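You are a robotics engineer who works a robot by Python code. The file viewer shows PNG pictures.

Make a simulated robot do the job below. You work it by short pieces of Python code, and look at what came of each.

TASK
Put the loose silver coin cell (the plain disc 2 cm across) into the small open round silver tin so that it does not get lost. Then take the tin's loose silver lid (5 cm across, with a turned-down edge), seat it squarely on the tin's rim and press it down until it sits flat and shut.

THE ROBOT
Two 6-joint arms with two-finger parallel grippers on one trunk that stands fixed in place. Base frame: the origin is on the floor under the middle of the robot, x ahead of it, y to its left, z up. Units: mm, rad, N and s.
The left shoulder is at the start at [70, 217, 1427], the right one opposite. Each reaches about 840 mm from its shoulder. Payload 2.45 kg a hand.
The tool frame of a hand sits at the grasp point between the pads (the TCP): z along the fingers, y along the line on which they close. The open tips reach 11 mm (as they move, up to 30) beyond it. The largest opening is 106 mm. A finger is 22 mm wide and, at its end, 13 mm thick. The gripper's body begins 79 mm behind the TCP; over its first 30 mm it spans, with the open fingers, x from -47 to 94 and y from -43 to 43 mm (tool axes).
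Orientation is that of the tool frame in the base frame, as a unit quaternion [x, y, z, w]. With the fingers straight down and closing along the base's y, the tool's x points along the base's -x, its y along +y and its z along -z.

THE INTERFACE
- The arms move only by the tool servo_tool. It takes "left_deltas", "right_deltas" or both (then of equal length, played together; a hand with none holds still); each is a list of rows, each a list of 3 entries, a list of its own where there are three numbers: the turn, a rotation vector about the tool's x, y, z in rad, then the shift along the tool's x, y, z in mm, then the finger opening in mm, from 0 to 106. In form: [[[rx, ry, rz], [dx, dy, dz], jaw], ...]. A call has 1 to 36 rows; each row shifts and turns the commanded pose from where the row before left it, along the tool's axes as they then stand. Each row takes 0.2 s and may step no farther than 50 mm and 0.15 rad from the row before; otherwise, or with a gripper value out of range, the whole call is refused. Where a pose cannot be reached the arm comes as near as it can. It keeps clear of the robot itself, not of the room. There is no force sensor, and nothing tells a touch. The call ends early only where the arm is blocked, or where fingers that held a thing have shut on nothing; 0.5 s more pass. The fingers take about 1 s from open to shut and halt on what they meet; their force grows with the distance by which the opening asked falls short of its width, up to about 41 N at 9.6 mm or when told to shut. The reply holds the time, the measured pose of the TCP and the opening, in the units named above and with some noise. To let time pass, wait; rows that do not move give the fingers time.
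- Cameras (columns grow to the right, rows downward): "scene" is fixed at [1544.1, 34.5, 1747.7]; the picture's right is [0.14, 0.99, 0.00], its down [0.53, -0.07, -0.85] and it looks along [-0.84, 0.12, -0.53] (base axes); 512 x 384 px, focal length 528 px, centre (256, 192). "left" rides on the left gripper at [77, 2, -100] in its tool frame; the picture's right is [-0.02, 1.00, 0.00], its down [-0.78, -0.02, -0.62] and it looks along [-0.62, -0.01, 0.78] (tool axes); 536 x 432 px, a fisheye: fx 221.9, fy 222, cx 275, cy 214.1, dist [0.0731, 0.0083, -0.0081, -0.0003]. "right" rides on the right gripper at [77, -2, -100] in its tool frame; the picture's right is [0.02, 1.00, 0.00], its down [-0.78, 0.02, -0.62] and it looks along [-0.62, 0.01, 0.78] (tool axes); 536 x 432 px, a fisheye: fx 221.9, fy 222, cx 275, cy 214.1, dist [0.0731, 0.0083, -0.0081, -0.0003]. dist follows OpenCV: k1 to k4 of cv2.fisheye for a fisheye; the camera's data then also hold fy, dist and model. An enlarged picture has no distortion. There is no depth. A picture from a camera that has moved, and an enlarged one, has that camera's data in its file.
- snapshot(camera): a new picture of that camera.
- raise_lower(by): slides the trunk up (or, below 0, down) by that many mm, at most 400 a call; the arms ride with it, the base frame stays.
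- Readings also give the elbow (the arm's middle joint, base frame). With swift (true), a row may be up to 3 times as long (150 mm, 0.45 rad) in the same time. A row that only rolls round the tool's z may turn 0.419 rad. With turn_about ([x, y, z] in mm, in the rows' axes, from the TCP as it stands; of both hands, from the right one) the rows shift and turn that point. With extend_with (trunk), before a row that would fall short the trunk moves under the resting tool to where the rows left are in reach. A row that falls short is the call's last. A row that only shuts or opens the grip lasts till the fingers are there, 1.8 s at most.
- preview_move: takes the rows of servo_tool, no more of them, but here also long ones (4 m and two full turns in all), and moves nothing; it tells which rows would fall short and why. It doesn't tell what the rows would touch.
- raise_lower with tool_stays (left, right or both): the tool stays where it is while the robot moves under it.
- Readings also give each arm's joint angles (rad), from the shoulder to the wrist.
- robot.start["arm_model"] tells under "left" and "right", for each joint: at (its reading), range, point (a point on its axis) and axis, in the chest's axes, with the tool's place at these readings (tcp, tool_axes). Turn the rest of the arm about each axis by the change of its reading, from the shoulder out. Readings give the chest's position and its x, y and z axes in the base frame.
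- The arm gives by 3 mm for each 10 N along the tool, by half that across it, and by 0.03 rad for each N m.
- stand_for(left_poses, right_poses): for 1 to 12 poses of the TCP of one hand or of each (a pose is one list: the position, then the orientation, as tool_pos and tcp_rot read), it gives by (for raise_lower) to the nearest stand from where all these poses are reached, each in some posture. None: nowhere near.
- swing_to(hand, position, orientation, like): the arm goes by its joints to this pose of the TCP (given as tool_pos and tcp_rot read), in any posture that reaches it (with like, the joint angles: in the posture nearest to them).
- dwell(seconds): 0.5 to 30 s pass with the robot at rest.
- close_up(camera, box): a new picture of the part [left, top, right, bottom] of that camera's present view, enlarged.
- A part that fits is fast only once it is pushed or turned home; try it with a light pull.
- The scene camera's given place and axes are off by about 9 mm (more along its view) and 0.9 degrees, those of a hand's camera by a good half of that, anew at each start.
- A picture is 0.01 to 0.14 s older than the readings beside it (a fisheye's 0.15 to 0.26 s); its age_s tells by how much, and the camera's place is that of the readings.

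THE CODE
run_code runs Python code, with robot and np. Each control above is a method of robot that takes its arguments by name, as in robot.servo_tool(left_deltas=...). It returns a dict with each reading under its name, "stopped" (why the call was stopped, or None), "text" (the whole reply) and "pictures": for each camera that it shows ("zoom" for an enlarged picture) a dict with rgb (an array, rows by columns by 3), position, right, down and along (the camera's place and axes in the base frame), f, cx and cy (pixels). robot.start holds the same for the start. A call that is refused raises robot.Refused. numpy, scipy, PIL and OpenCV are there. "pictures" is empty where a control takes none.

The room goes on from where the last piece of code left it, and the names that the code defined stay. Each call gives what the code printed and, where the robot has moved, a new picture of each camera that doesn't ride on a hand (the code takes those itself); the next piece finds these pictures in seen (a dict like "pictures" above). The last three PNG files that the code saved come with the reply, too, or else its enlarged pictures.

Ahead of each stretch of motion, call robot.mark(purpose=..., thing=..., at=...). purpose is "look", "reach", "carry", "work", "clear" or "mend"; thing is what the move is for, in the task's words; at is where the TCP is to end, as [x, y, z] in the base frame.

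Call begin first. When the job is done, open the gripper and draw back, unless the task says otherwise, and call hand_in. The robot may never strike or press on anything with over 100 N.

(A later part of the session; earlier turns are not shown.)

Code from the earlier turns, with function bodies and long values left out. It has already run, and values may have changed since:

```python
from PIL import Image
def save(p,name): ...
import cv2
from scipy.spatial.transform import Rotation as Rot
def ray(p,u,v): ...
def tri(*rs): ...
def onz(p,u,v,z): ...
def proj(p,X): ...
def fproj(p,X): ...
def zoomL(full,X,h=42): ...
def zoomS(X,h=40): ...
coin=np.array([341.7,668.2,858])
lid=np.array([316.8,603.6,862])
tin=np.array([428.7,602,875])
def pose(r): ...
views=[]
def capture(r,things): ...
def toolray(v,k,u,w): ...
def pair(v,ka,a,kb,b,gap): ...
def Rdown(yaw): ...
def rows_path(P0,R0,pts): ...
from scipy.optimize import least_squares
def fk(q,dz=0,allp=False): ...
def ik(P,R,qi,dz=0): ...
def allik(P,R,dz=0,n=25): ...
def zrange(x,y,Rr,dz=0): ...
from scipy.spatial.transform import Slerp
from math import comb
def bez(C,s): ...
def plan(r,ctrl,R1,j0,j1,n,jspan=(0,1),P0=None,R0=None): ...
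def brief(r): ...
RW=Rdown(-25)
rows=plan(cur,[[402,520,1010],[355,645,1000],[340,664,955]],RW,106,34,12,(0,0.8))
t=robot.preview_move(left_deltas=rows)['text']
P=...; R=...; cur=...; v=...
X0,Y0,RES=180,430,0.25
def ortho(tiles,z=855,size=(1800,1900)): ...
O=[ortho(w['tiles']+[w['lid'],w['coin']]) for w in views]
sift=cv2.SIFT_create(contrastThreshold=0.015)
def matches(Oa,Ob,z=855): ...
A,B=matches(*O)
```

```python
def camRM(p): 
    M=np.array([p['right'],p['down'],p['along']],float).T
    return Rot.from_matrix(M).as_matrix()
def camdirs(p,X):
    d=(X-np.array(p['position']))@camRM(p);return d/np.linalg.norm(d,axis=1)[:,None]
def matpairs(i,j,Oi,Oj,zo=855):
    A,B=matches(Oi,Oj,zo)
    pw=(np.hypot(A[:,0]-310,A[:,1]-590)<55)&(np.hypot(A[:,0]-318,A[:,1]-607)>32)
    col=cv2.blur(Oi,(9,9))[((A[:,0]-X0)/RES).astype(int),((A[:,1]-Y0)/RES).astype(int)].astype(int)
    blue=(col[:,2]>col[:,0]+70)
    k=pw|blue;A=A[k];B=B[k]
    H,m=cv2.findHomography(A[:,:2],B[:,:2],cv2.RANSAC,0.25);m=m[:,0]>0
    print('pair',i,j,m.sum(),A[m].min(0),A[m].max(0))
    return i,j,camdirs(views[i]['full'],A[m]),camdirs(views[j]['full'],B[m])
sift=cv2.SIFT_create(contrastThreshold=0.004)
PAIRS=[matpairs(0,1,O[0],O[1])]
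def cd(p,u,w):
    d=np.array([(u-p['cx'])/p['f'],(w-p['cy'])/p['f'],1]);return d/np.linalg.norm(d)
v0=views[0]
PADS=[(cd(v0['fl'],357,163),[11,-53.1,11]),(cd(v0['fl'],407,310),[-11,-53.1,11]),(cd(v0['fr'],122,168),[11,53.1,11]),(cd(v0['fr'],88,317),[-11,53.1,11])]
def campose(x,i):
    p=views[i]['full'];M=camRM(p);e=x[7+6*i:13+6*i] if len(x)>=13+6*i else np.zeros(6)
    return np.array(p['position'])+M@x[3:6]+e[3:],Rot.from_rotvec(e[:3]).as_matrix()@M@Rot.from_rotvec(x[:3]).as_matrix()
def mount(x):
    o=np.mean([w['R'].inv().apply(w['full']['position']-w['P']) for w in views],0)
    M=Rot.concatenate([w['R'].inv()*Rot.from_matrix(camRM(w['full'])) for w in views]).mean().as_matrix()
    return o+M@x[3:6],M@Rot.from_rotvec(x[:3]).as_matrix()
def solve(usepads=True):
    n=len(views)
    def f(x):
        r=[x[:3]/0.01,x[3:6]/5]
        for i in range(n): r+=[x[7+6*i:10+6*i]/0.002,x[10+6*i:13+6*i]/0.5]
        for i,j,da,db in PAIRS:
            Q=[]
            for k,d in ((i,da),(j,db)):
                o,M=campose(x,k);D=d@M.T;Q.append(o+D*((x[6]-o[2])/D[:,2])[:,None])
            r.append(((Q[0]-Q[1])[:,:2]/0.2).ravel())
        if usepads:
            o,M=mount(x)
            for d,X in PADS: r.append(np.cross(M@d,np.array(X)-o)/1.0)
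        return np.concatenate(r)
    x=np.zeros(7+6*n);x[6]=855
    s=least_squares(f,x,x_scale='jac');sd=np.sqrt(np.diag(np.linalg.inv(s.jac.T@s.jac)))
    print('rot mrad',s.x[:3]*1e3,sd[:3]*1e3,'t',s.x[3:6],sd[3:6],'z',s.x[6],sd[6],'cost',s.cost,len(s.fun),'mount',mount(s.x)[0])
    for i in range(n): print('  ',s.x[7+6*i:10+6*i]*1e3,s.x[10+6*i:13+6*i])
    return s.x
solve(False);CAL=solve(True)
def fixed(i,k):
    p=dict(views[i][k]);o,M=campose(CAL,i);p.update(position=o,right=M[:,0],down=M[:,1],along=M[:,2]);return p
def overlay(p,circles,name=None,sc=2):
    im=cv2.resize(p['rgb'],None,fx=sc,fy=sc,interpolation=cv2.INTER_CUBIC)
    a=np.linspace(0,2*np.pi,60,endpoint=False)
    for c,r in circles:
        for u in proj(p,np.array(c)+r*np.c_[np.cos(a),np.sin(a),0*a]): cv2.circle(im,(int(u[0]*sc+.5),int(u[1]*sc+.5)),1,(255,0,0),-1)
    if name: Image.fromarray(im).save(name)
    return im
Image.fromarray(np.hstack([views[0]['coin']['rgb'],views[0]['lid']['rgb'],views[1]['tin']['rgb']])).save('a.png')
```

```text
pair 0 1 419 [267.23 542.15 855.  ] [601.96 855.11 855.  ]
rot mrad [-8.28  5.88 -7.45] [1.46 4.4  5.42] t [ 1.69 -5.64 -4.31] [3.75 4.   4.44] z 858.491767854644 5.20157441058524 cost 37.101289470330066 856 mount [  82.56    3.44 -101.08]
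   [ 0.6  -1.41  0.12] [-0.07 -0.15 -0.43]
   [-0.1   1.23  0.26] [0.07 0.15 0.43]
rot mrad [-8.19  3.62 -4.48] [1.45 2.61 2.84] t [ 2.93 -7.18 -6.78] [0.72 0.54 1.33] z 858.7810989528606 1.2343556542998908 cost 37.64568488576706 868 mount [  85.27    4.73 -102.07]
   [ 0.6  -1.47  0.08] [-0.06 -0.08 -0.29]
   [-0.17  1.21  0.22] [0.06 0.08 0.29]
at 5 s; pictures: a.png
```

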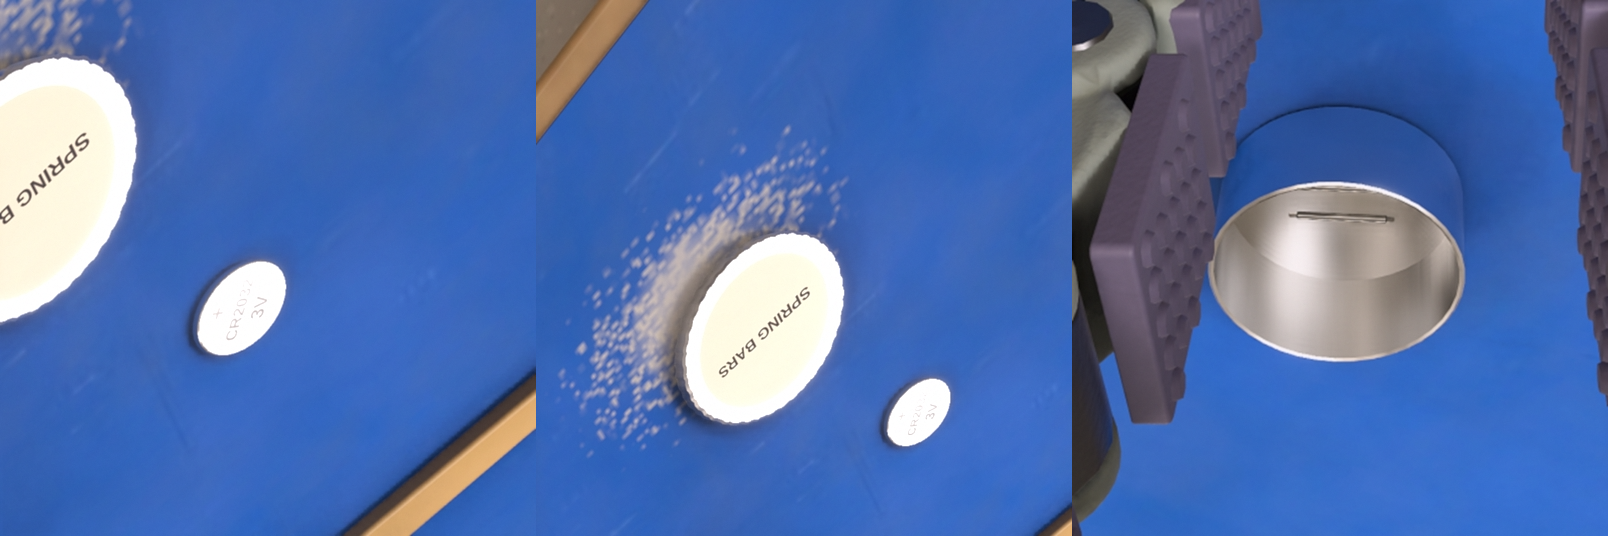

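```python
def outline(p,seed,thr=25,er=0):
    im=p['rgb'].astype(int);m=((im[...,2]-im[...,0])<thr)&(im[...,1]>95)
    m=cv2.morphologyEx(m.astype(np.uint8),cv2.MORPH_CLOSE,np.ones((3,3),np.uint8))
    cs,_=cv2.findContours(m,cv2.RETR_EXTERNAL,cv2.CHAIN_APPROX_NONE)
    c=max(cs,key=lambda c:cv2.pointPolygonTest(cv2.convexHull(c),tuple(map(float,seed)),True))
    return cv2.convexHull(c)[:,0].astype(float)
def fitcircle(obs,c0,r0,z=None,r=None):
    def f(x):
        zz=x[2] if z is None else z;rr=x[3] if r is None else r
        return np.concatenate([[np.linalg.norm(onz(p,u,w,zz)[:2]-x[:2])-rr for u,w in pts] for p,pts in obs])
    s=least_squares(f,np.r_[c0,r0],loss='soft_l1',f_scale=0.2);x=s.x.copy()
    if z is not None:x[2]=z
    if r is not None:x[3]=r
    return x,round(float(np.median(np.abs(s.fun))),2)
c_,e=fitcircle([(fixed(0,'coin'),outline(views[0]['coin'],(241,308))),(fixed(1,'coin'),outline(views[1]['coin'],(260,286)))],coin,10);print('coin',c_,e)
l_,e=fitcircle([(fixed(0,'lid'),outline(views[0]['lid'],(228,328))),(fixed(1,'lid'),outline(views[1]['lid'],(293,303)))],lid,25);print('lid',l_,e)
def bright(p,seed,t=200):
    m=(p['rgb'][...,0]>t).astype(np.uint8);m=cv2.morphologyEx(m,cv2.MORPH_OPEN,np.ones((3,3),np.uint8))
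    cs,_=cv2.findContours(m,cv2.RETR_EXTERNAL,cv2.CHAIN_APPROX_NONE)
    c=max(cs,key=lambda c:cv2.pointPolygonTest(cv2.convexHull(c),tuple(map(float,seed)),True))
    return cv2.convexHull(c)[:,0].astype(float)
l_,e=fitcircle([(fixed(0,'lid'),bright(views[0]['lid'],(228,328))),(fixed(1,'lid'),bright(views[1]['lid'],(293,303)))],lid,25);print('lid',l_,e)
tp=np.array([[213,376],[170,383],[135,404],[122,462],[160,499],[220,513],[275,501],[310,466],[314,443],[300,410],[262,384]],float)
t_,e=fitcircle([(fixed(0,'tin'),outline(views[0]['tin'],(266,300))),(fixed(1,'f'),tp)],tin,24);print('tin',t_,e)
ZM=CAL[6]
overlay(fixed(1,'coin'),[(c_[:3],c_[3]),([*c_[:2],ZM],c_[3])],'a.png')
overlay(fixed(1,'lid'),[(l_[:3],l_[3]),([*l_[:2],ZM],l_[3])],'b.png')
overlay(fixed(1,'tin'),[(t_[:3],t_[3]),([*t_[:2],ZM],t_[3])],'c.png')
o,M=mount(CAL)
def padpair(p,a,b,gap):
    d1=M@cd(p,*a);d2=M@cd(p,*b);n1=d1/np.hypot(d1[0],d1[2]);n2=d2/np.hypot(d2[0],d2[2])
    t=gap/(n2[1]-n1[1]);return o+n1*t,o+n2*t
for a,b in [((145,140),(379,136)),((159,262),(376,258))]: print(padpair(v['f'],a,b,33.6))
```

```text
coin [333.85 673.72 861.27   9.89] 0.05
lid [307.55 599.25 864.03  31.8 ] 1.76
lid [310.83 607.58 866.44  24.5 ] 0.05
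tin [422.07 607.43 880.55  23.95] 0.05
(array([ 10.91, -16.9 ,  29.74]), array([10.99, 16.7 , 29.79]))
(array([ -9.68, -16.66,  28.22]), array([-9.54, 16.94, 28.33]))
at 5 s; pictures: a.png, b.png, c.png
```

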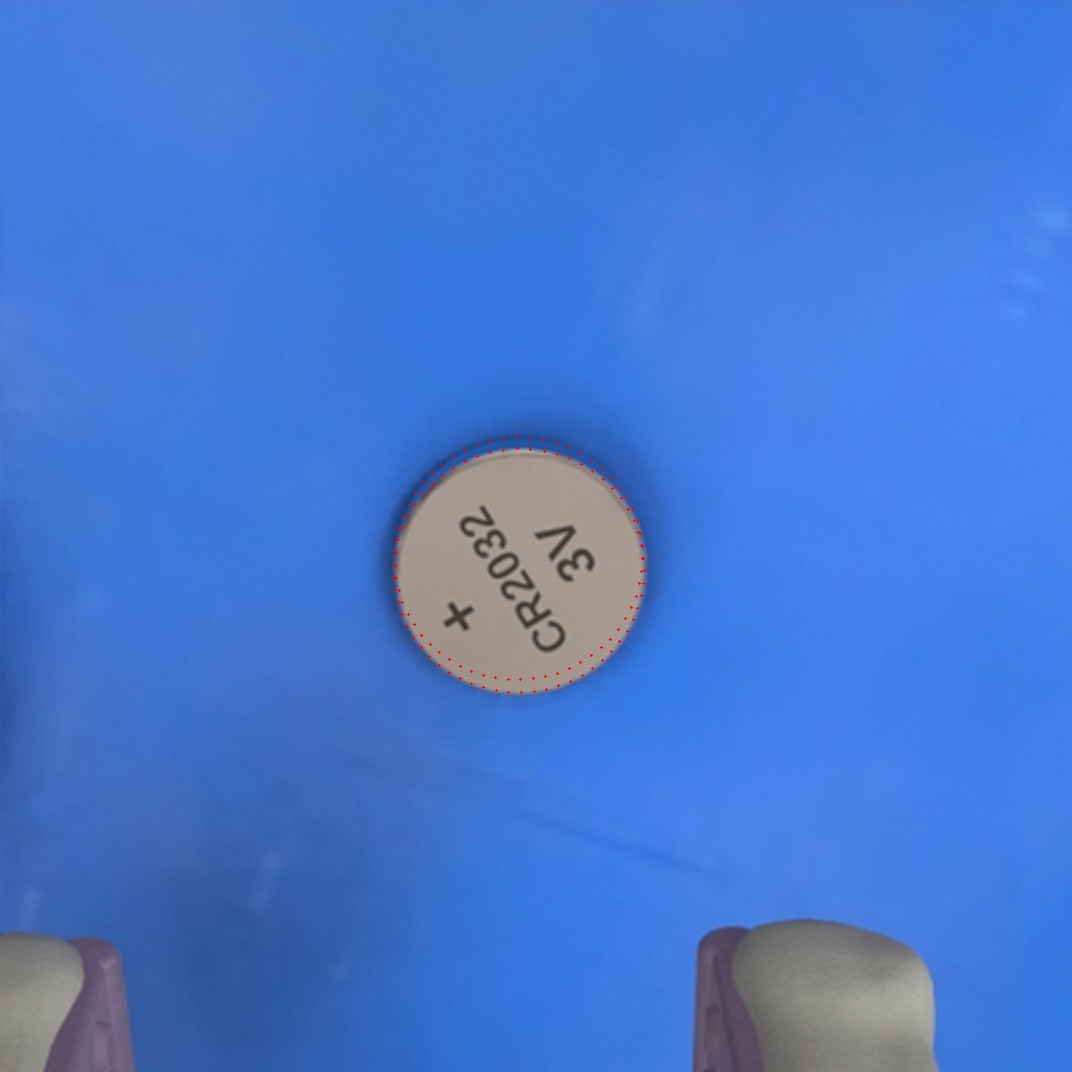

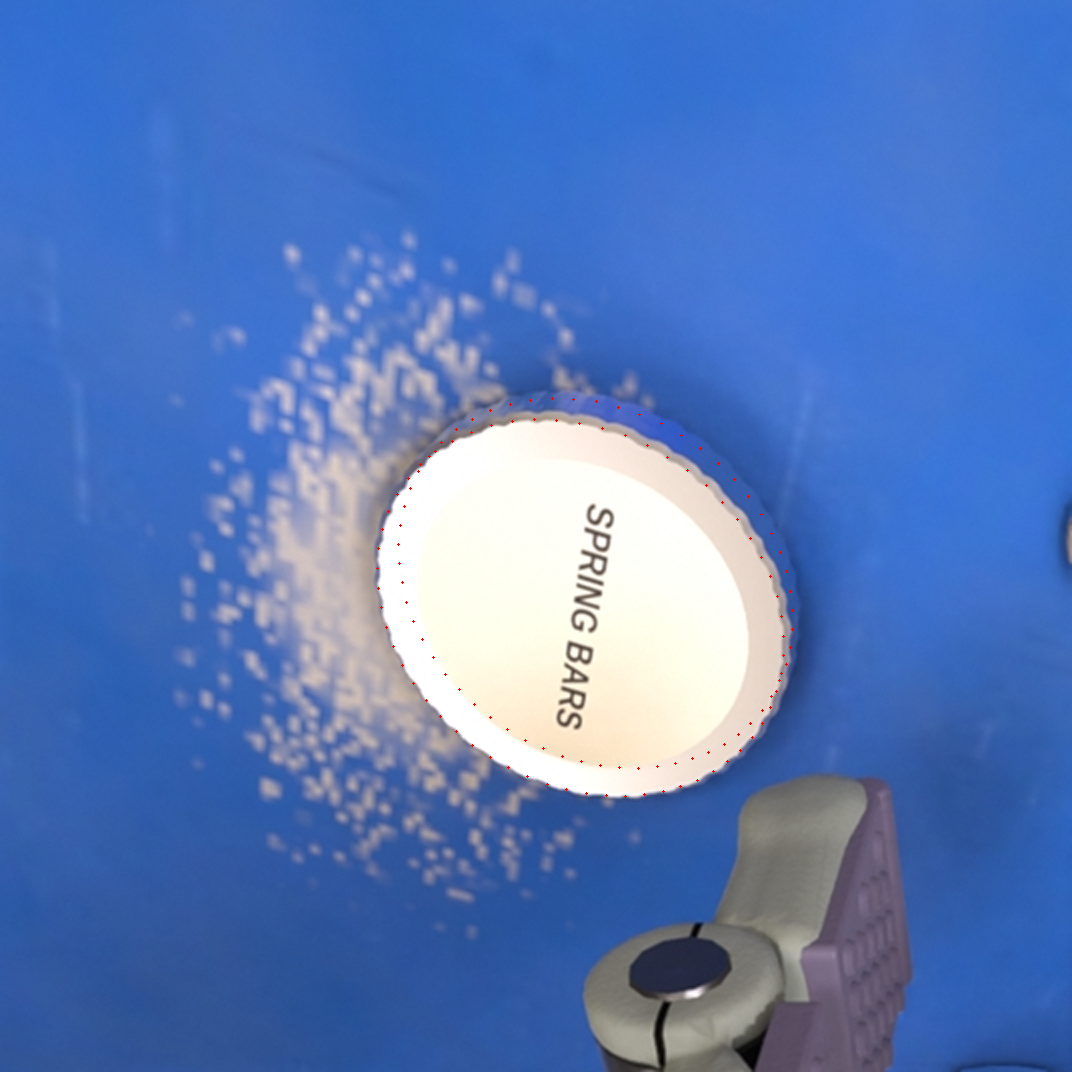

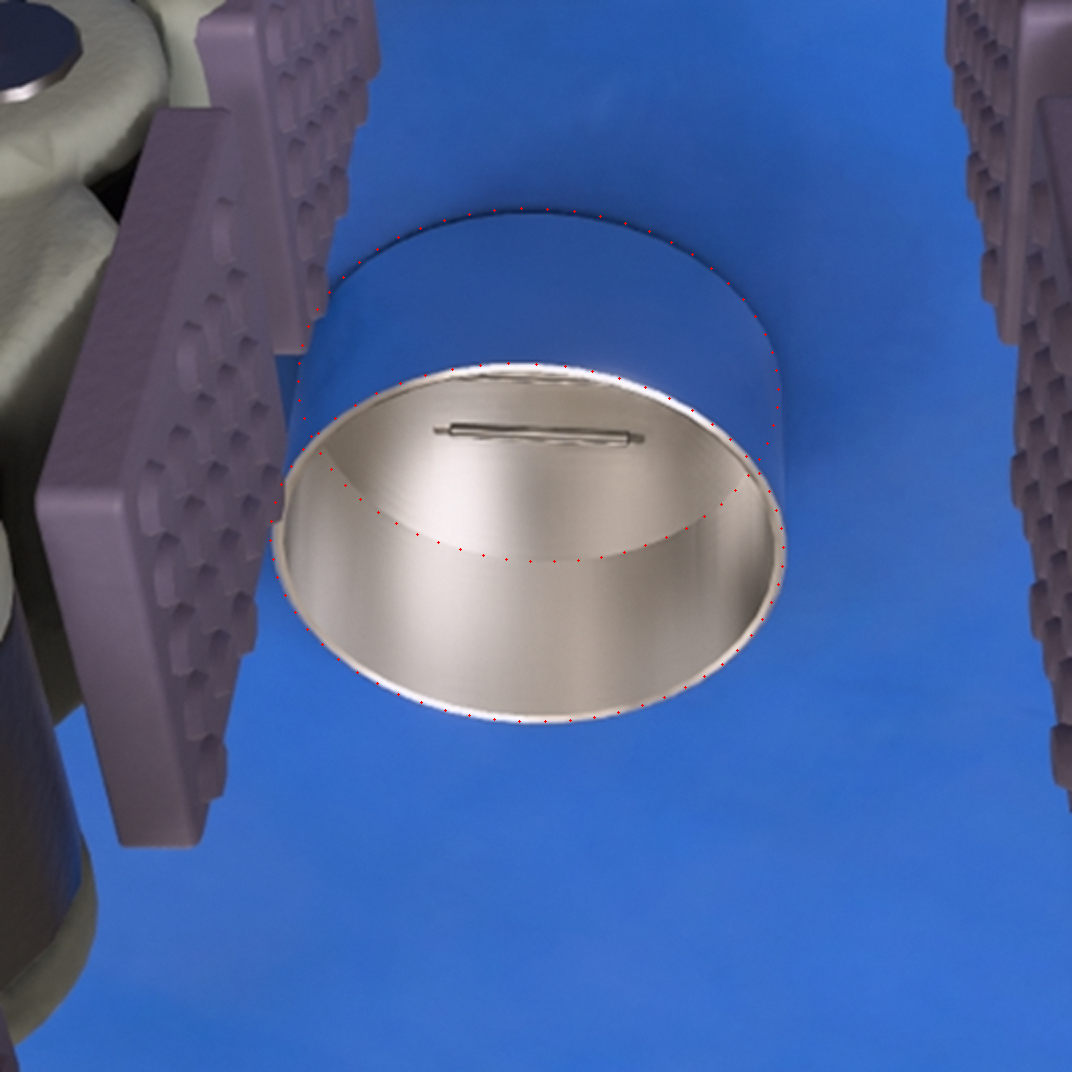

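```python
coin=c_[:3].copy();lid=l_[:3].copy();tin=t_[:3].copy()
robot.mark(purpose='reach',thing='coin cell',at=[333.9,673.7,889])
rows=plan(cur,[[334,673.7,930],[333.9,673.7,895]],RW,34,30,6,(0,0.15))
cur=robot.servo_tool(left_deltas=rows);brief(cur)
P,R=pose(cur)
v=capture(cur,dict(coin=(P+R.apply([-9,-3,30]),45),lid=(lid,70),tin=(tin,50)))
v['tiles']=[robot.close_up(camera='left',box=[u,w,u+130,w+130])['pictures']['zoom'] for u in (60,170,280,390) for w in (0,110,220)]
save(v['coin'],'b.png');v['S']=zoomS([342,668,862],32);save(v['S'],'c.png')
O.append(ortho(v['tiles']+[v['lid'],v['coin']]))
PAIRS+= [matpairs(1,2,O[1],O[2]),matpairs(0,2,O[0],O[2])]
CAL=solve(True)
print(R.inv().apply(v['full']['position']-P))
```

```text
None 6.5 [334.7, 673.4, 895.6] [0.218, 0.976, -0.002, 0.003] 29.6 [0.079, 0.986, 0.0, 0.785, 1.087, -1.225, -1.119] [5.2, 2.6, 1396.3]
pair 1 2 494 [209.29 526.21 855.  ] [609.73 850.67 855.  ]
pair 0 2 386 [270.1 540.9 855. ] [601.96 889.03 855.  ]
rot mrad [-7.55  3.32 -6.42] [1.17 2.24 2.48] t [ 3.28 -6.41 -7.23] [0.7  0.52 1.31] z 857.9807858990896 1.114054597767688 cost 141.2173202652858 2634 mount [  85.85    4.69 -102.54]
   [ 1.23 -2.27 -0.18] [ 0.07 -0.54 -0.85]
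   [ 0.49  0.17 -0.08] [-0.23  0.26 -0.83]
   [-1.03  2.5   0.46] [0.16 0.29 1.68]
[  78.22    0.44 -100.13]
at 6 s; pictures: scene, b.png, c.png
```

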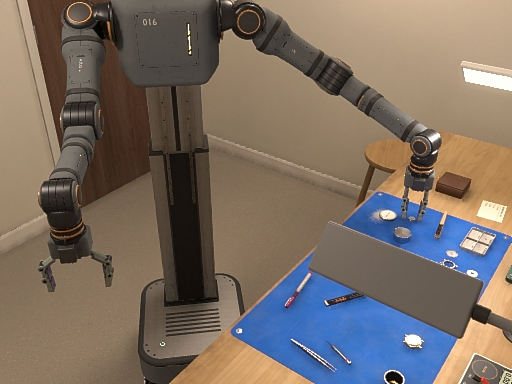

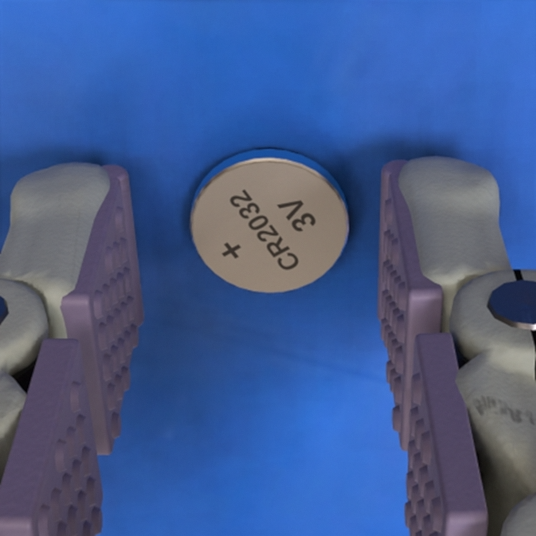

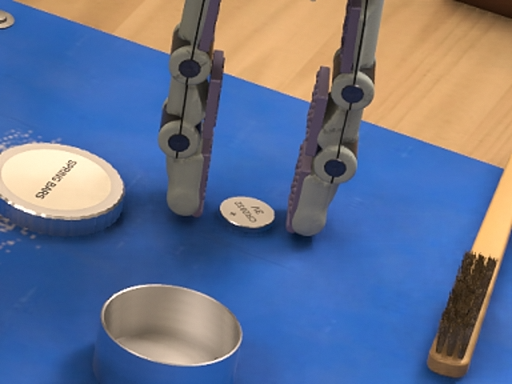

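```python
def vispose(i):
    oc,Mc=campose(CAL,i);o,M=mount(CAL);Rt=Mc@M.T
    return oc-Rt@o,Rot.from_matrix(Rt)
for i in range(3):
    Pv,Rv=vispose(i);print(i,Pv,views[i]['P'],(Rv*(RW if i else Rdown(0)).inv()).as_rotvec()*1e3,(views[i]['R']*(RW if i else Rdown(0)).inv()).as_rotvec()*1e3)
c_,e=fitcircle([(fixed(0,'coin'),outline(views[0]['coin'],(241,308))),(fixed(1,'coin'),outline(views[1]['coin'],(260,286))),(fixed(2,'coin'),outline(views[2]['coin'],(270,225)))],coin,10);print('coin',c_,e,CAL[6])
print('coin in tool',Rv.inv().apply(c_[:3]-Pv),'mat',Rv.inv().apply([*c_[:2],CAL[6]]-Pv))
o,M=mount(CAL)
for a,b in [((128,170),(382,165)),((144,320),(379,314))]: print(padpair(v['coin'],a,b,29.6))
for a,x in [((122,166),11),((390,161),11),((144,321),-11),((379,316),-11)]:
    d=M@cd(v['coin'],*a);print(o+d*(x-o[0])/d[0])
# scene check: shift so the coin matches
S=v['S'];off=np.array([247.5,211.3])-proj(S,c_[:3]+[0,0,.4])[0];print(off)
im=cv2.resize(S['rgb'],None,fx=3,fy=3,interpolation=cv2.INTER_CUBIC)
for s in (-1,1):
    for x in (-11,11):
        for y in (14.8,18):
            u=(proj(S,Pv+Rv.apply([x,s*y,30]))[0]+off)*3+1;cv2.circle(im,(int(u[0]),int(u[1])),2,(255,0,0),-1)
Image.fromarray(im[400:850,420:1080]).save('a.png')
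```

```text
0 [ 395.95  458.43 1071.98] [ 394.4  458.2 1072.2] [-1.48 -0.7   0.39] [-2.  0.  0.]
1 [337.75 664.04 956.07] [337.6 663.8 956.8] [5.13 1.28 5.06] [4.34 1.09 5.07]
2 [332.81 673.61 896.55] [334.7 673.4 895.6] [-6.56 -4.25 -3.34] [-5.2  -4.99 -3.17]
coin [334.25 673.99 860.5    9.94] 0.07 857.9807858990896
coin in tool [-0.9   1.1  36.05] mat [-0.88  1.11 38.57]
(array([ 11.62, -14.89,  28.86]), array([11.79, 14.71, 28.96]))
(array([ -9.14, -14.67,  27.63]), array([-8.81, 14.93, 27.87]))
[ 11.   -15.86  30.92]
[11.   15.81 31.3 ]
[-11.   -15.02  29.96]
[-11.    15.15  30.46]
[-16.41  24.18]
at 6 s; pictures: a.png
```

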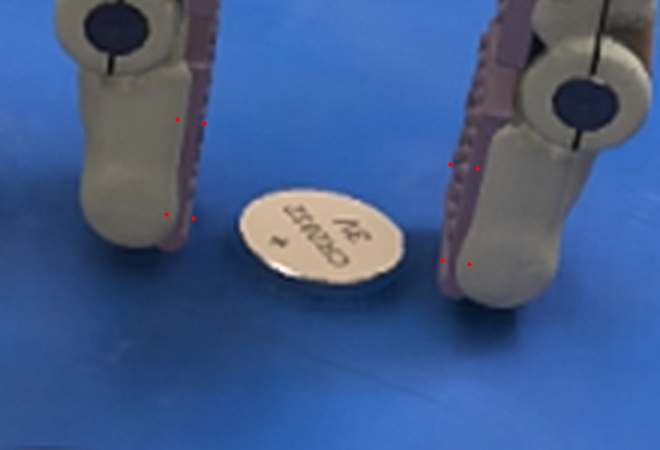

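```python
Sx=dict(S);Sx['cx']=S['cx']+off[0];Sx['cy']=S['cy']+off[1]
for a,b in [((144,321),(202,215.7)),((379,316),(287,232))]:
    X,e=tri(ray(fixed(2,'coin'),*a),ray(Sx,*b));print(X,e,Rv.inv().apply(X-Pv),'above mat',X[2]-CAL[6])
l_,e=fitcircle([(fixed(0,'lid'),bright(views[0]['lid'],(228,328))),(fixed(1,'lid'),bright(views[1]['lid'],(293,303)))],lid,25);print('lid',l_,e)
t_,e=fitcircle([(fixed(0,'tin'),outline(views[0]['tin'],(266,300))),(fixed(1,'f'),tp)],tin,24);print('tin',t_,e)
overlay(Sx,[(l_[:3],l_[3]),(t_[:3],t_[3]),(c_[:3],c_[3])],'a.png',3)
z1=robot.close_up(camera='left',box=[222,170,262,210])['pictures']['zoom'];z2=robot.close_up(camera='left',box=[280,170,320,210])['pictures']['zoom']
v['z1']=z1;v['z2']=z2
Image.fromarray(np.hstack([z1['rgb'],z2['rgb']])).save('b.png')
```

```text
[338.39 654.02 863.78] [0.2, 0.2] [-13.17 -15.22  32.92] above mat 5.800246090307041
[351.62 681.67 862.88] [0.0, 0.0] [-13.36  15.44  33.7 ] above mat 4.89820434255364
lid [311.18 607.64 865.66  24.57] 0.05
tin [422.77 607.63 879.8   24.02] 0.06
at 6 s; pictures: a.png, b.png
```

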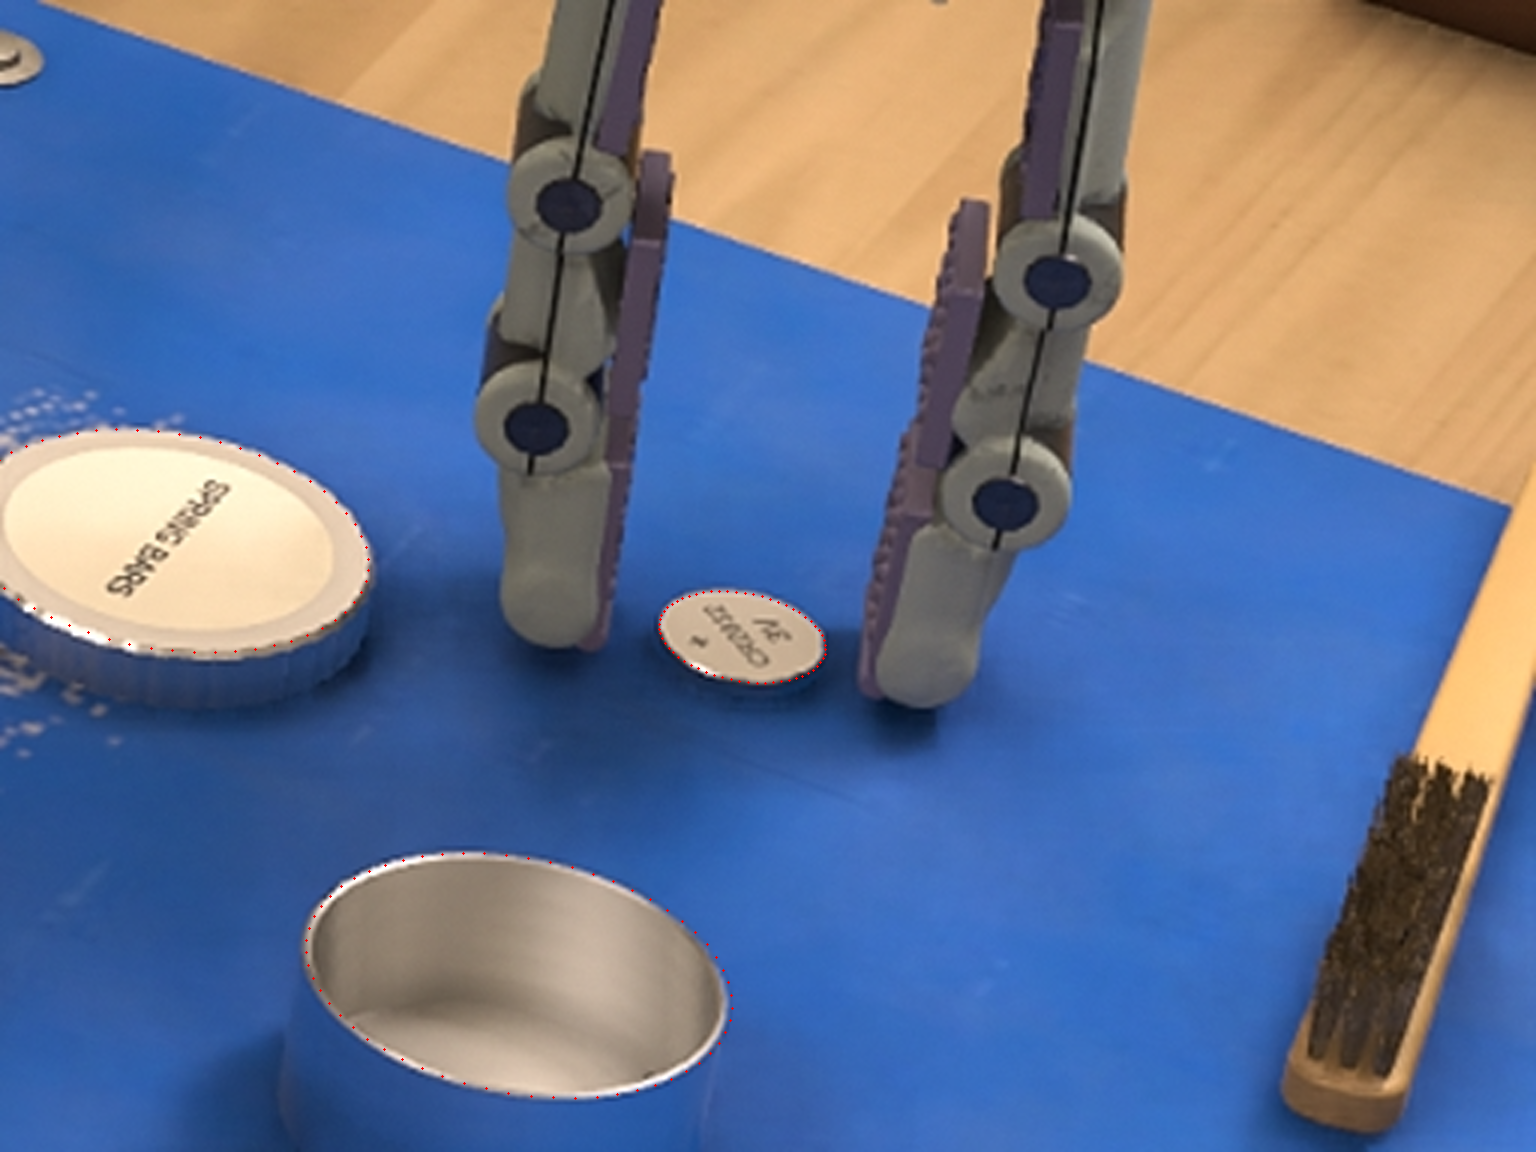

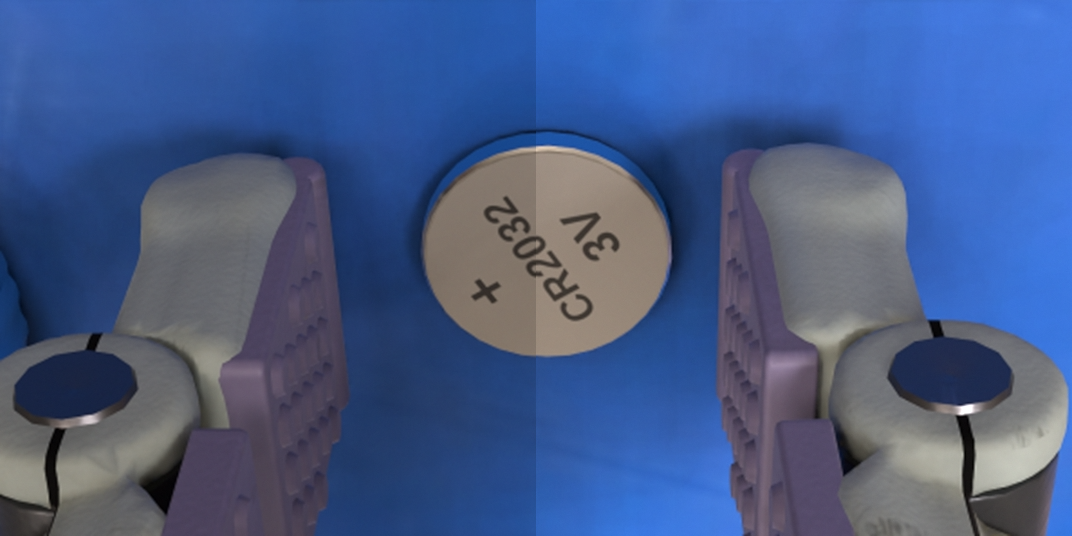

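```python
# tie the mount to the triangulated tip corners
PADS=[(cd(v['coin'],144,321),[-10.9,-15.3,30]),(cd(v['coin'],379,316),[-10.9,15.3,30])]+[(d,[X[0],X[1]*1.027,X[2]]) for d,X in PADS]
CAL=solve(True)
robot.mark(purpose='reach',thing='coin cell',at=[333.8,675,890.8])
cur=robot.servo_tool(left_deltas=[[[0,0,0],[1.1,0.8,2.8],30],[[0,0,0],[0.4,0.3,2.0],30]]);brief(cur)
P,R=pose(cur)
def fullcap(cur,things,prev):
    v=capture(cur,things)
    v['tiles']=[robot.close_up(camera='left',box=[u,w,u+130,w+130])['pictures']['zoom'] for u in (60,170,280,390) for w in (0,110,220)]
    O.append(ortho(v['tiles']+[v[k] for k in things]))
    n=len(views)-1
    for i in prev: PAIRS.append(matpairs(i,n,O[i],O[n]))
    return v
v=fullcap(cur,dict(coin=(P+R.apply([-9,-3,30]),45),lid=(lid,70)),[1,2])
CAL=solve(True)
v['S']=zoomS([342,668,862],32);save(v['S'],'c.png');save(v['coin'],'b.png')
c_,e=fitcircle([(fixed(0,'coin'),outline(views[0]['coin'],(241,308))),(fixed(1,'coin'),outline(views[1]['coin'],(260,286))),(fixed(2,'coin'),outline(views[2]['coin'],(270,225)))],coin,10);print('coin',c_,e,CAL[6])
for i in (2,3):
    Pv,Rv=vispose(i);print(i,Pv,(Rv*RW.inv()).as_rotvec()*1e3,'coin in tool',Rv.inv().apply(c_[:3]-Pv),'tip above mat',Pv[2]-30-CAL[6])
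```

```text
rot mrad [-7.5   2.38 -5.24] [1.17 2.22 2.44] t [  3.48  -6.26 -10.43] [0.6  0.44 1.29] z 860.1407448289818 1.0825333127737748 cost 141.27729501640727 2640 mount [  87.72    4.93 -105.14]
   [ 1.28 -2.31 -0.2 ] [ 0.06 -0.43 -0.67]
   [ 0.48  0.14 -0.1 ] [-0.24  0.2  -0.87]
   [-1.04  2.48  0.44] [0.17 0.22 1.54]
None 7.1 [332.3, 674.9, 891.9] [0.219, 0.976, 0.0, 0.003] 29.6 [0.106, 0.972, 0.0, 0.749, 1.066, -1.22, -1.14] [5.0, 2.3, 1396.4]
pair 1 3 471 [211.08 507.48 855.  ] [557.6 896.7 855. ]
pair 2 3 605 [202.98 444.42 855.  ] [605.96 897.66 855.  ]
rot mrad [-6.98  0.58 -3.19] [1.02 2.06 2.29] t [  3.66  -6.51 -10.72] [0.59 0.43 1.28] z 860.4803615708468 1.0503149925856412 cost 272.872399107026 4798 mount [  87.6     5.25 -105.08]
   [ 1.39 -2.76 -0.56] [ 0.07 -0.38 -0.96]
   [ 0.09 -0.47 -0.5 ] [ 0.45 -0.1  -0.99]
   [-1.06  2.04  0.05] [ 0.92 -0.17  1.58]
   [0.51 1.45 0.96] [-1.44  0.65  0.36]
coin [332.97 674.55 863.     9.94] 0.08 860.4803615708468
2 [333.09 673.25 896.58] [-6.12 -4.53 -3.88] coin in tool [ 0.89  1.24 33.57] tip above mat 6.098285559895999
3 [332.28 675.28 891.84] [-2.2  -4.95 -3.82] coin in tool [-0.77 -0.37 28.84] tip above mat 1.3602413605852917
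at 7 s; pictures: scene, c.png, b.png
```

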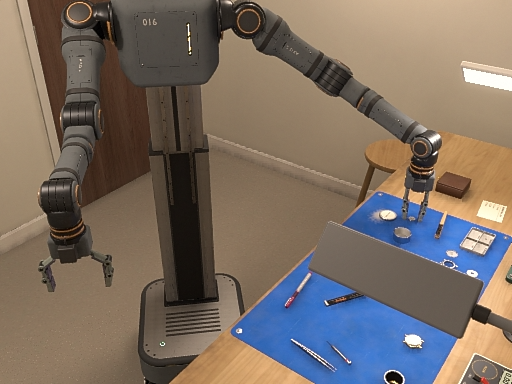

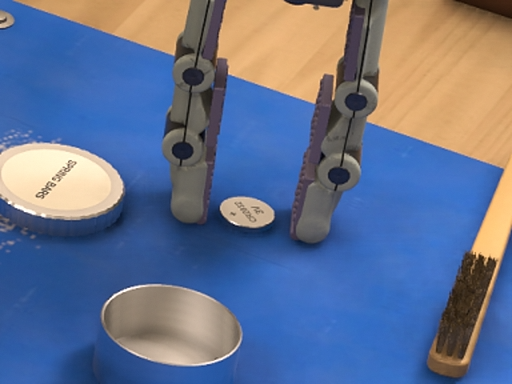

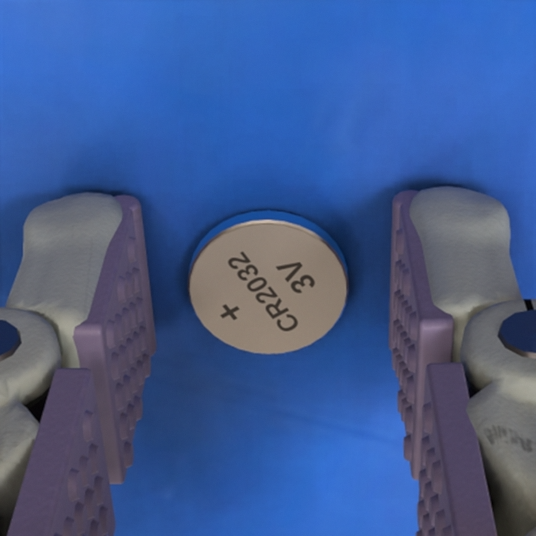

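```python
robot.mark(purpose='reach',thing='coin cell',at=[332.5,675,891.2])
cur=robot.servo_tool(left_deltas=[[[0,0,0],[0,0,0.6],24],[[0,0,0],[0,0,0],15]]);brief(cur)
P,R=pose(cur)
full=robot.snapshot(camera='left')['pictures']['left']
save(zoomL(full,P+R.apply([-9,-3,30]),45),'a.png');save(zoomS([342,668,862],32),'b.png')
```

```text
None 8.2 [331.8, 674.7, 891.7] [0.219, 0.976, -0.001, 0.001] 19.5 [0.122, 0.965, 0.0, 0.733, 1.052, -1.223, -1.15] [4.1, 1.0, 1396.2]
at 8 s; pictures: scene, a.png, b.png
```

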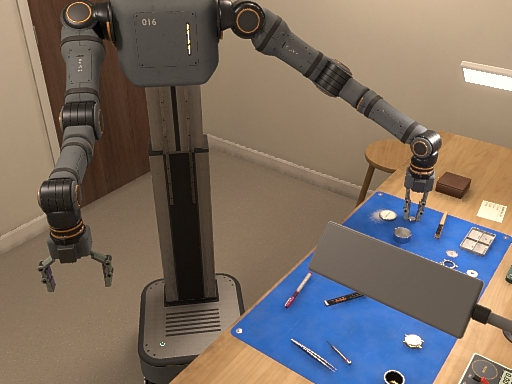

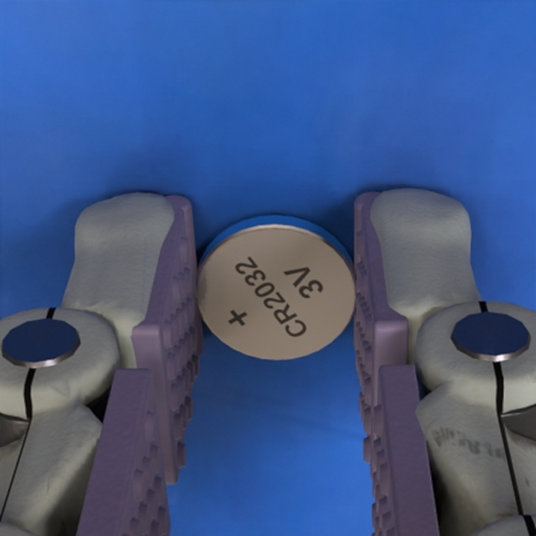

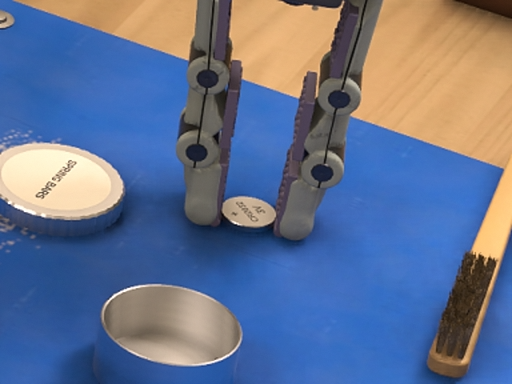

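```python
def refit():
    l_,e=fitcircle([(fixed(0,'lid'),bright(views[0]['lid'],(228,328))),(fixed(1,'lid'),bright(views[1]['lid'],(293,303)))],lid,25);print('lid',l_,e)
    t_,e=fitcircle([(fixed(0,'tin'),outline(views[0]['tin'],(266,300))),(fixed(1,'f'),tp)],tin,24);print('tin',t_,e)
    return l_,t_
l_,t_=refit();tin=t_[:3].copy();lid=l_[:3].copy()
goal=np.array([tin[0],tin[1],tin[2]+30.5+3.5])
robot.mark(purpose='carry',thing='coin cell',at=[float(x) for x in goal])
rows=plan(cur,[P+[0,0,60],goal+[0,0,40],goal],R,15,15,12)
t=robot.preview_move(left_deltas=rows)['text'];print(t)
if 'every row' in t:
    cur=robot.servo_tool(left_deltas=rows);brief(cur)
    P,R=pose(cur)
    v=fullcap(cur,dict(coin=(P+R.apply([-9,-3,35]),65),lid=(lid,70)),[0,1])
    CAL=solve(True)
    v['S']=zoomS([429,602,878],32);save(v['S'],'c.png');save(v['coin'],'b.png')
    l_,t_=refit()
    Pv,Rv=vispose(4);print(Pv,(Rv*RW.inv()).as_rotvec()*1e3,'tin in tool',Rv.inv().apply(t_[:3]-Pv))
```

```text
lid [309.59 608.29 868.15  24.57] 0.05
tin [421.2  607.76 882.3   24.02] 0.06
every row is in reach
None 11.0 [423.0, 608.1, 914.1] [0.219, 0.976, -0.002, 0.002] 19.5 [0.293, 0.834, 0.0, 0.876, 0.812, -1.375, -0.948] [3.8, 2.1, 1396.9]
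pair 0 4 459 [270.1 542.2 855. ] [603.09 886.66 855.  ]
pair 1 4 424 [255.26 438.15 855.  ] [601.16 876.05 855.  ]
rot mrad [-6.83  0.23 -3.62] [0.91 1.87 2.11] t [  3.57  -6.41 -10.71] [0.56 0.43 1.25] z 860.2299205559439 1.0243796789450141 cost 367.468588354328 6570 mount [  87.53    5.25 -105.09]
   [ 2.01 -2.75 -0.46] [ 0.06 -0.36 -1.32]
   [ 0.54 -0.73 -0.42] [ 0.42 -0.08 -1.31]
   [-0.63  1.74  0.11] [ 0.88 -0.14  1.27]
   [0.94 1.15 1.03] [-1.48  0.67  0.04]
   [-1.88  1.11 -0.3 ] [ 0.12 -0.09  1.32]
lid [309.58 608.22 867.9   24.57] 0.05
tin [421.18 607.7  882.04  24.02] 0.06
[423.12 608.38 915.14] [-4.7  -1.64 -5.16] tin in tool [ 1.58 -1.33 33.1 ]
at 11 s; pictures: scene, c.png, b.png
```

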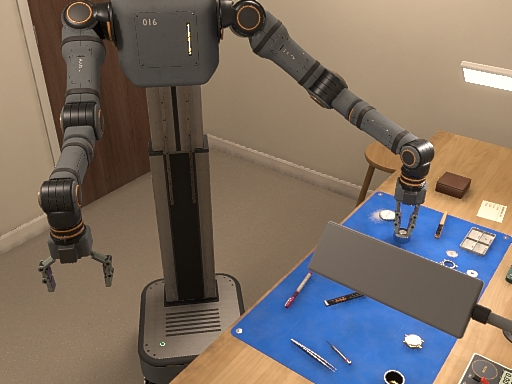

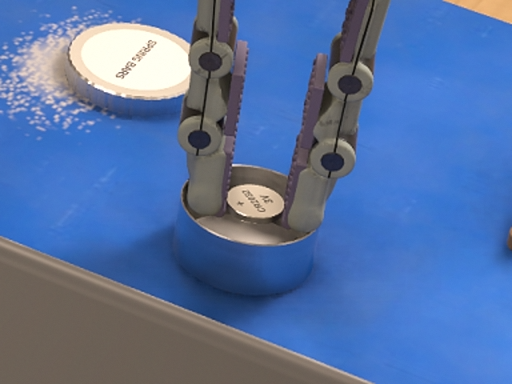

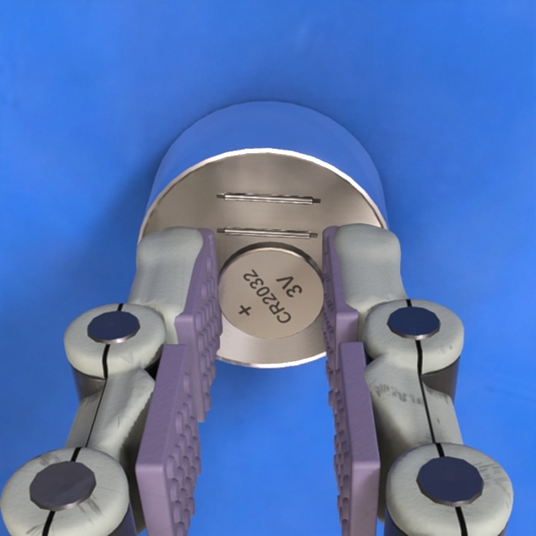

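```python
robot.mark(purpose='clear',thing='coin cell',at=[float(x) for x in P])
cur=robot.servo_tool(left_deltas=[[[0,0,0],[0,0,0],27]]);brief(cur)
P,R=pose(cur)
v=fullcap(cur,dict(tin=(P+R.apply([-9,-3,35]),65),lid=(lid,70)),[1,4])
CAL=solve(True)
v['S']=zoomS([429,602,878],32);save(v['S'],'c.png');save(v['tin'],'b.png')
l_,t_=refit()
overlay(fixed(5,'tin'),[(t_[:3],t_[3]),([*t_[:2],CAL[6]],t_[3])],'b.png')
```

```text
None 11.5 [422.5, 609.1, 915.4] [0.218, 0.976, -0.003, 0.002] 26.9 [0.291, 0.836, 0.0, 0.876, 0.815, -1.377, -0.948] [3.7, 2.0, 1396.9]
pair 1 5 391 [247.75 470.48 855.  ] [606.69 808.68 855.  ]
pair 4 5 741 [244.58 448.33 855.  ] [611.71 858.83 855.  ]
rot mrad [-6.62  1.23 -4.1 ] [0.83 1.76 2.02] t [  3.45  -6.29 -10.16] [0.54 0.42 1.23] z 860.5558107309948 1.0096681851010985 cost 504.55302291957145 8840 mount [  86.96    5.12 -104.58]
   [ 1.65 -2.89 -0.42] [ 0.14  0.02 -1.3 ]
   [ 0.09 -0.71 -0.31] [ 0.41 -0.04 -1.02]
   [-1.12  1.77  0.2 ] [ 0.87 -0.12  1.67]
   [0.46 1.18 1.12] [-1.49  0.69  0.45]
   [-2.17  1.34 -0.3 ] [0.04 0.12 1.69]
   [ 1.99 -0.64 -0.24] [ 0.03 -0.68 -1.48]
lid [309.92 608.22 868.21  24.52] 0.05
tin [421.29 607.82 882.31  23.97] 0.06
at 12 s; pictures: scene, c.png, b.png
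```

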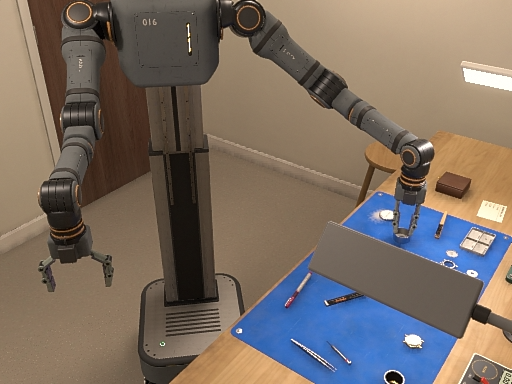

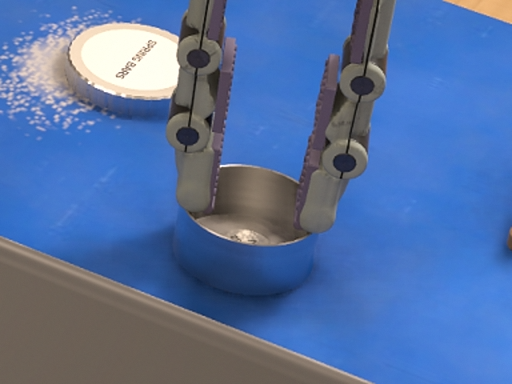

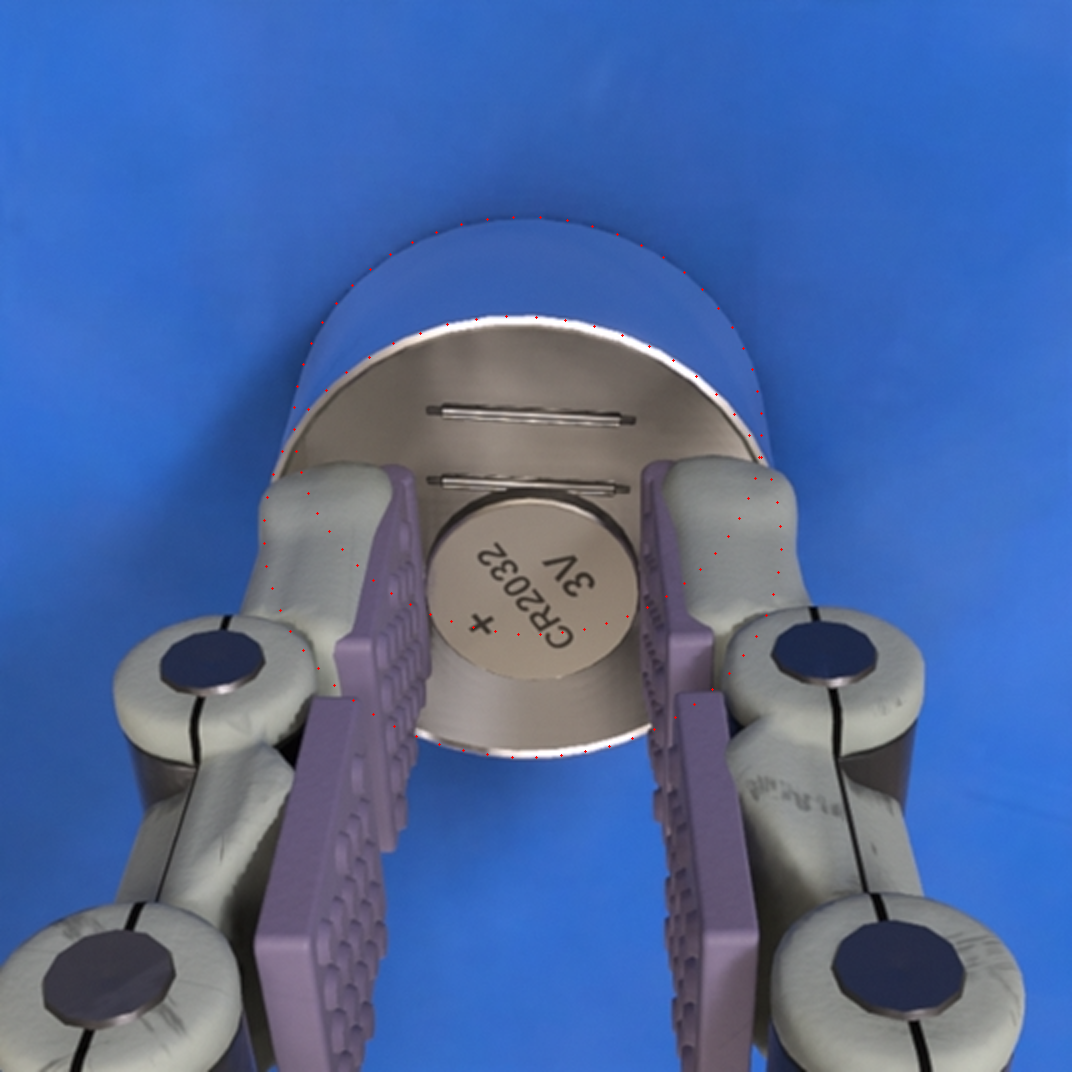

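```python
import time
time.sleep(0.5)
full=robot.snapshot(camera='left')['pictures']['left']
save(zoomL(full,P+R.apply([-9,-3,35]),55),'a.png');save(zoomS([429,602,878],32),'b.png')
```

```text
at 12 s; pictures: a.png, b.png
```

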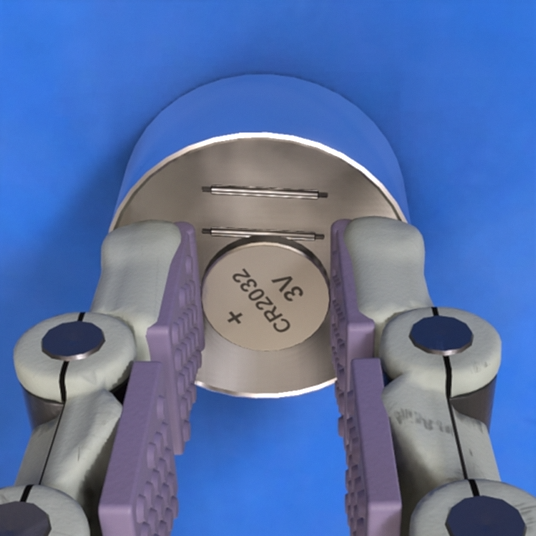

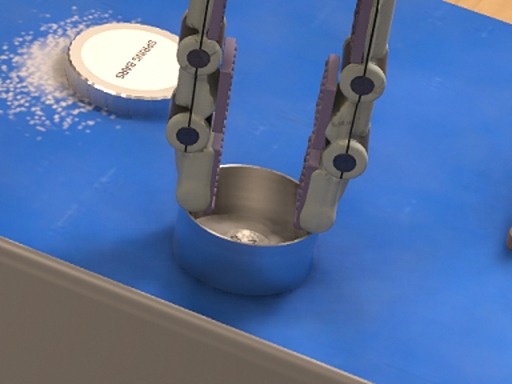

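```python
tin=t_[:3].copy();lid=l_[:3].copy()
goal=np.array([lid[0]+1.0,lid[1],891.0])
robot.mark(purpose='reach',thing="tin's lid",at=[float(x) for x in goal])
rows=plan(cur,[P+[-5,0,30],goal+[0,0,55],goal],R,27,62,11,(0.15,0.65))
t=robot.preview_move(left_deltas=rows)['text'];print(t)
if 'every row' in t:
    cur=robot.servo_tool(left_deltas=rows);brief(cur)
    P,R=pose(cur)
    v=fullcap(cur,dict(lid=(P+R.apply([-9,-3,28]),75),tin=(tin,42)),[1,3])
    CAL=solve(True)
    v['S']=zoomS([375,603,868],36);save(v['S'],'c.png');save(v['tin'],'a.png')
    l_,t_=refit()
    Pv,Rv=vispose(6);print(Pv,(Rv*RW.inv()).as_rotvec()*1e3,'lid in tool',Rv.inv().apply(l_[:3]-Pv))
    overlay(fixed(6,'lid'),[(l_[:3],l_[3]),([*l_[:2],CAL[6]],25.3)],'b.png')
```

```text
every row is in reach
None 14.1 [310.8, 607.5, 889.4] [0.219, 0.976, -0.005, -0.001] 61.0 [-0.349, 1.121, 0.0, 1.225, 1.269, -1.094, -0.796] [3.4, 1.5, 1396.8]
pair 1 6 318 [198.72 545.97 855.  ] [594.81 876.05 855.  ]
pair 3 6 247 [201.61 440.49 855.  ] [515.8  866.37 855.  ]
rot mrad [-6.74  2.51 -5.78] [0.77 1.68 1.94] t [  3.37  -6.32 -10.75] [0.53 0.42 1.22] z 860.5952188774621 1.0038487327894512 cost 573.3695101625916 9976 mount [  87.46    4.81 -105.03]
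   [ 1.66 -2.77 -0.56] [ 0.4  -0.33 -1.29]
   [ 0.17 -0.6  -0.46] [ 0.12 -0.35 -1.16]
   [-1.03  1.85  0.04] [ 0.56 -0.43  1.45]
   [0.54 1.28 0.95] [-1.8   0.38  0.22]
   [-2.1   1.42 -0.44] [-0.03 -0.09  1.5 ]
   [ 2.07 -0.55 -0.39] [-0.05 -0.9  -1.67]
   [-0.68 -0.2   0.79] [0.8  1.74 0.96]
lid [309.5  607.98 868.26  24.55] 0.05
tin [421.01 607.8  882.38  24.  ] 0.06
[310.65 608.19 890.64] [-9.34  1.86 -5.23] lid in tool [ 1.   -0.48 22.38]
at 14 s; pictures: scene, c.png, a.png, b.png
```

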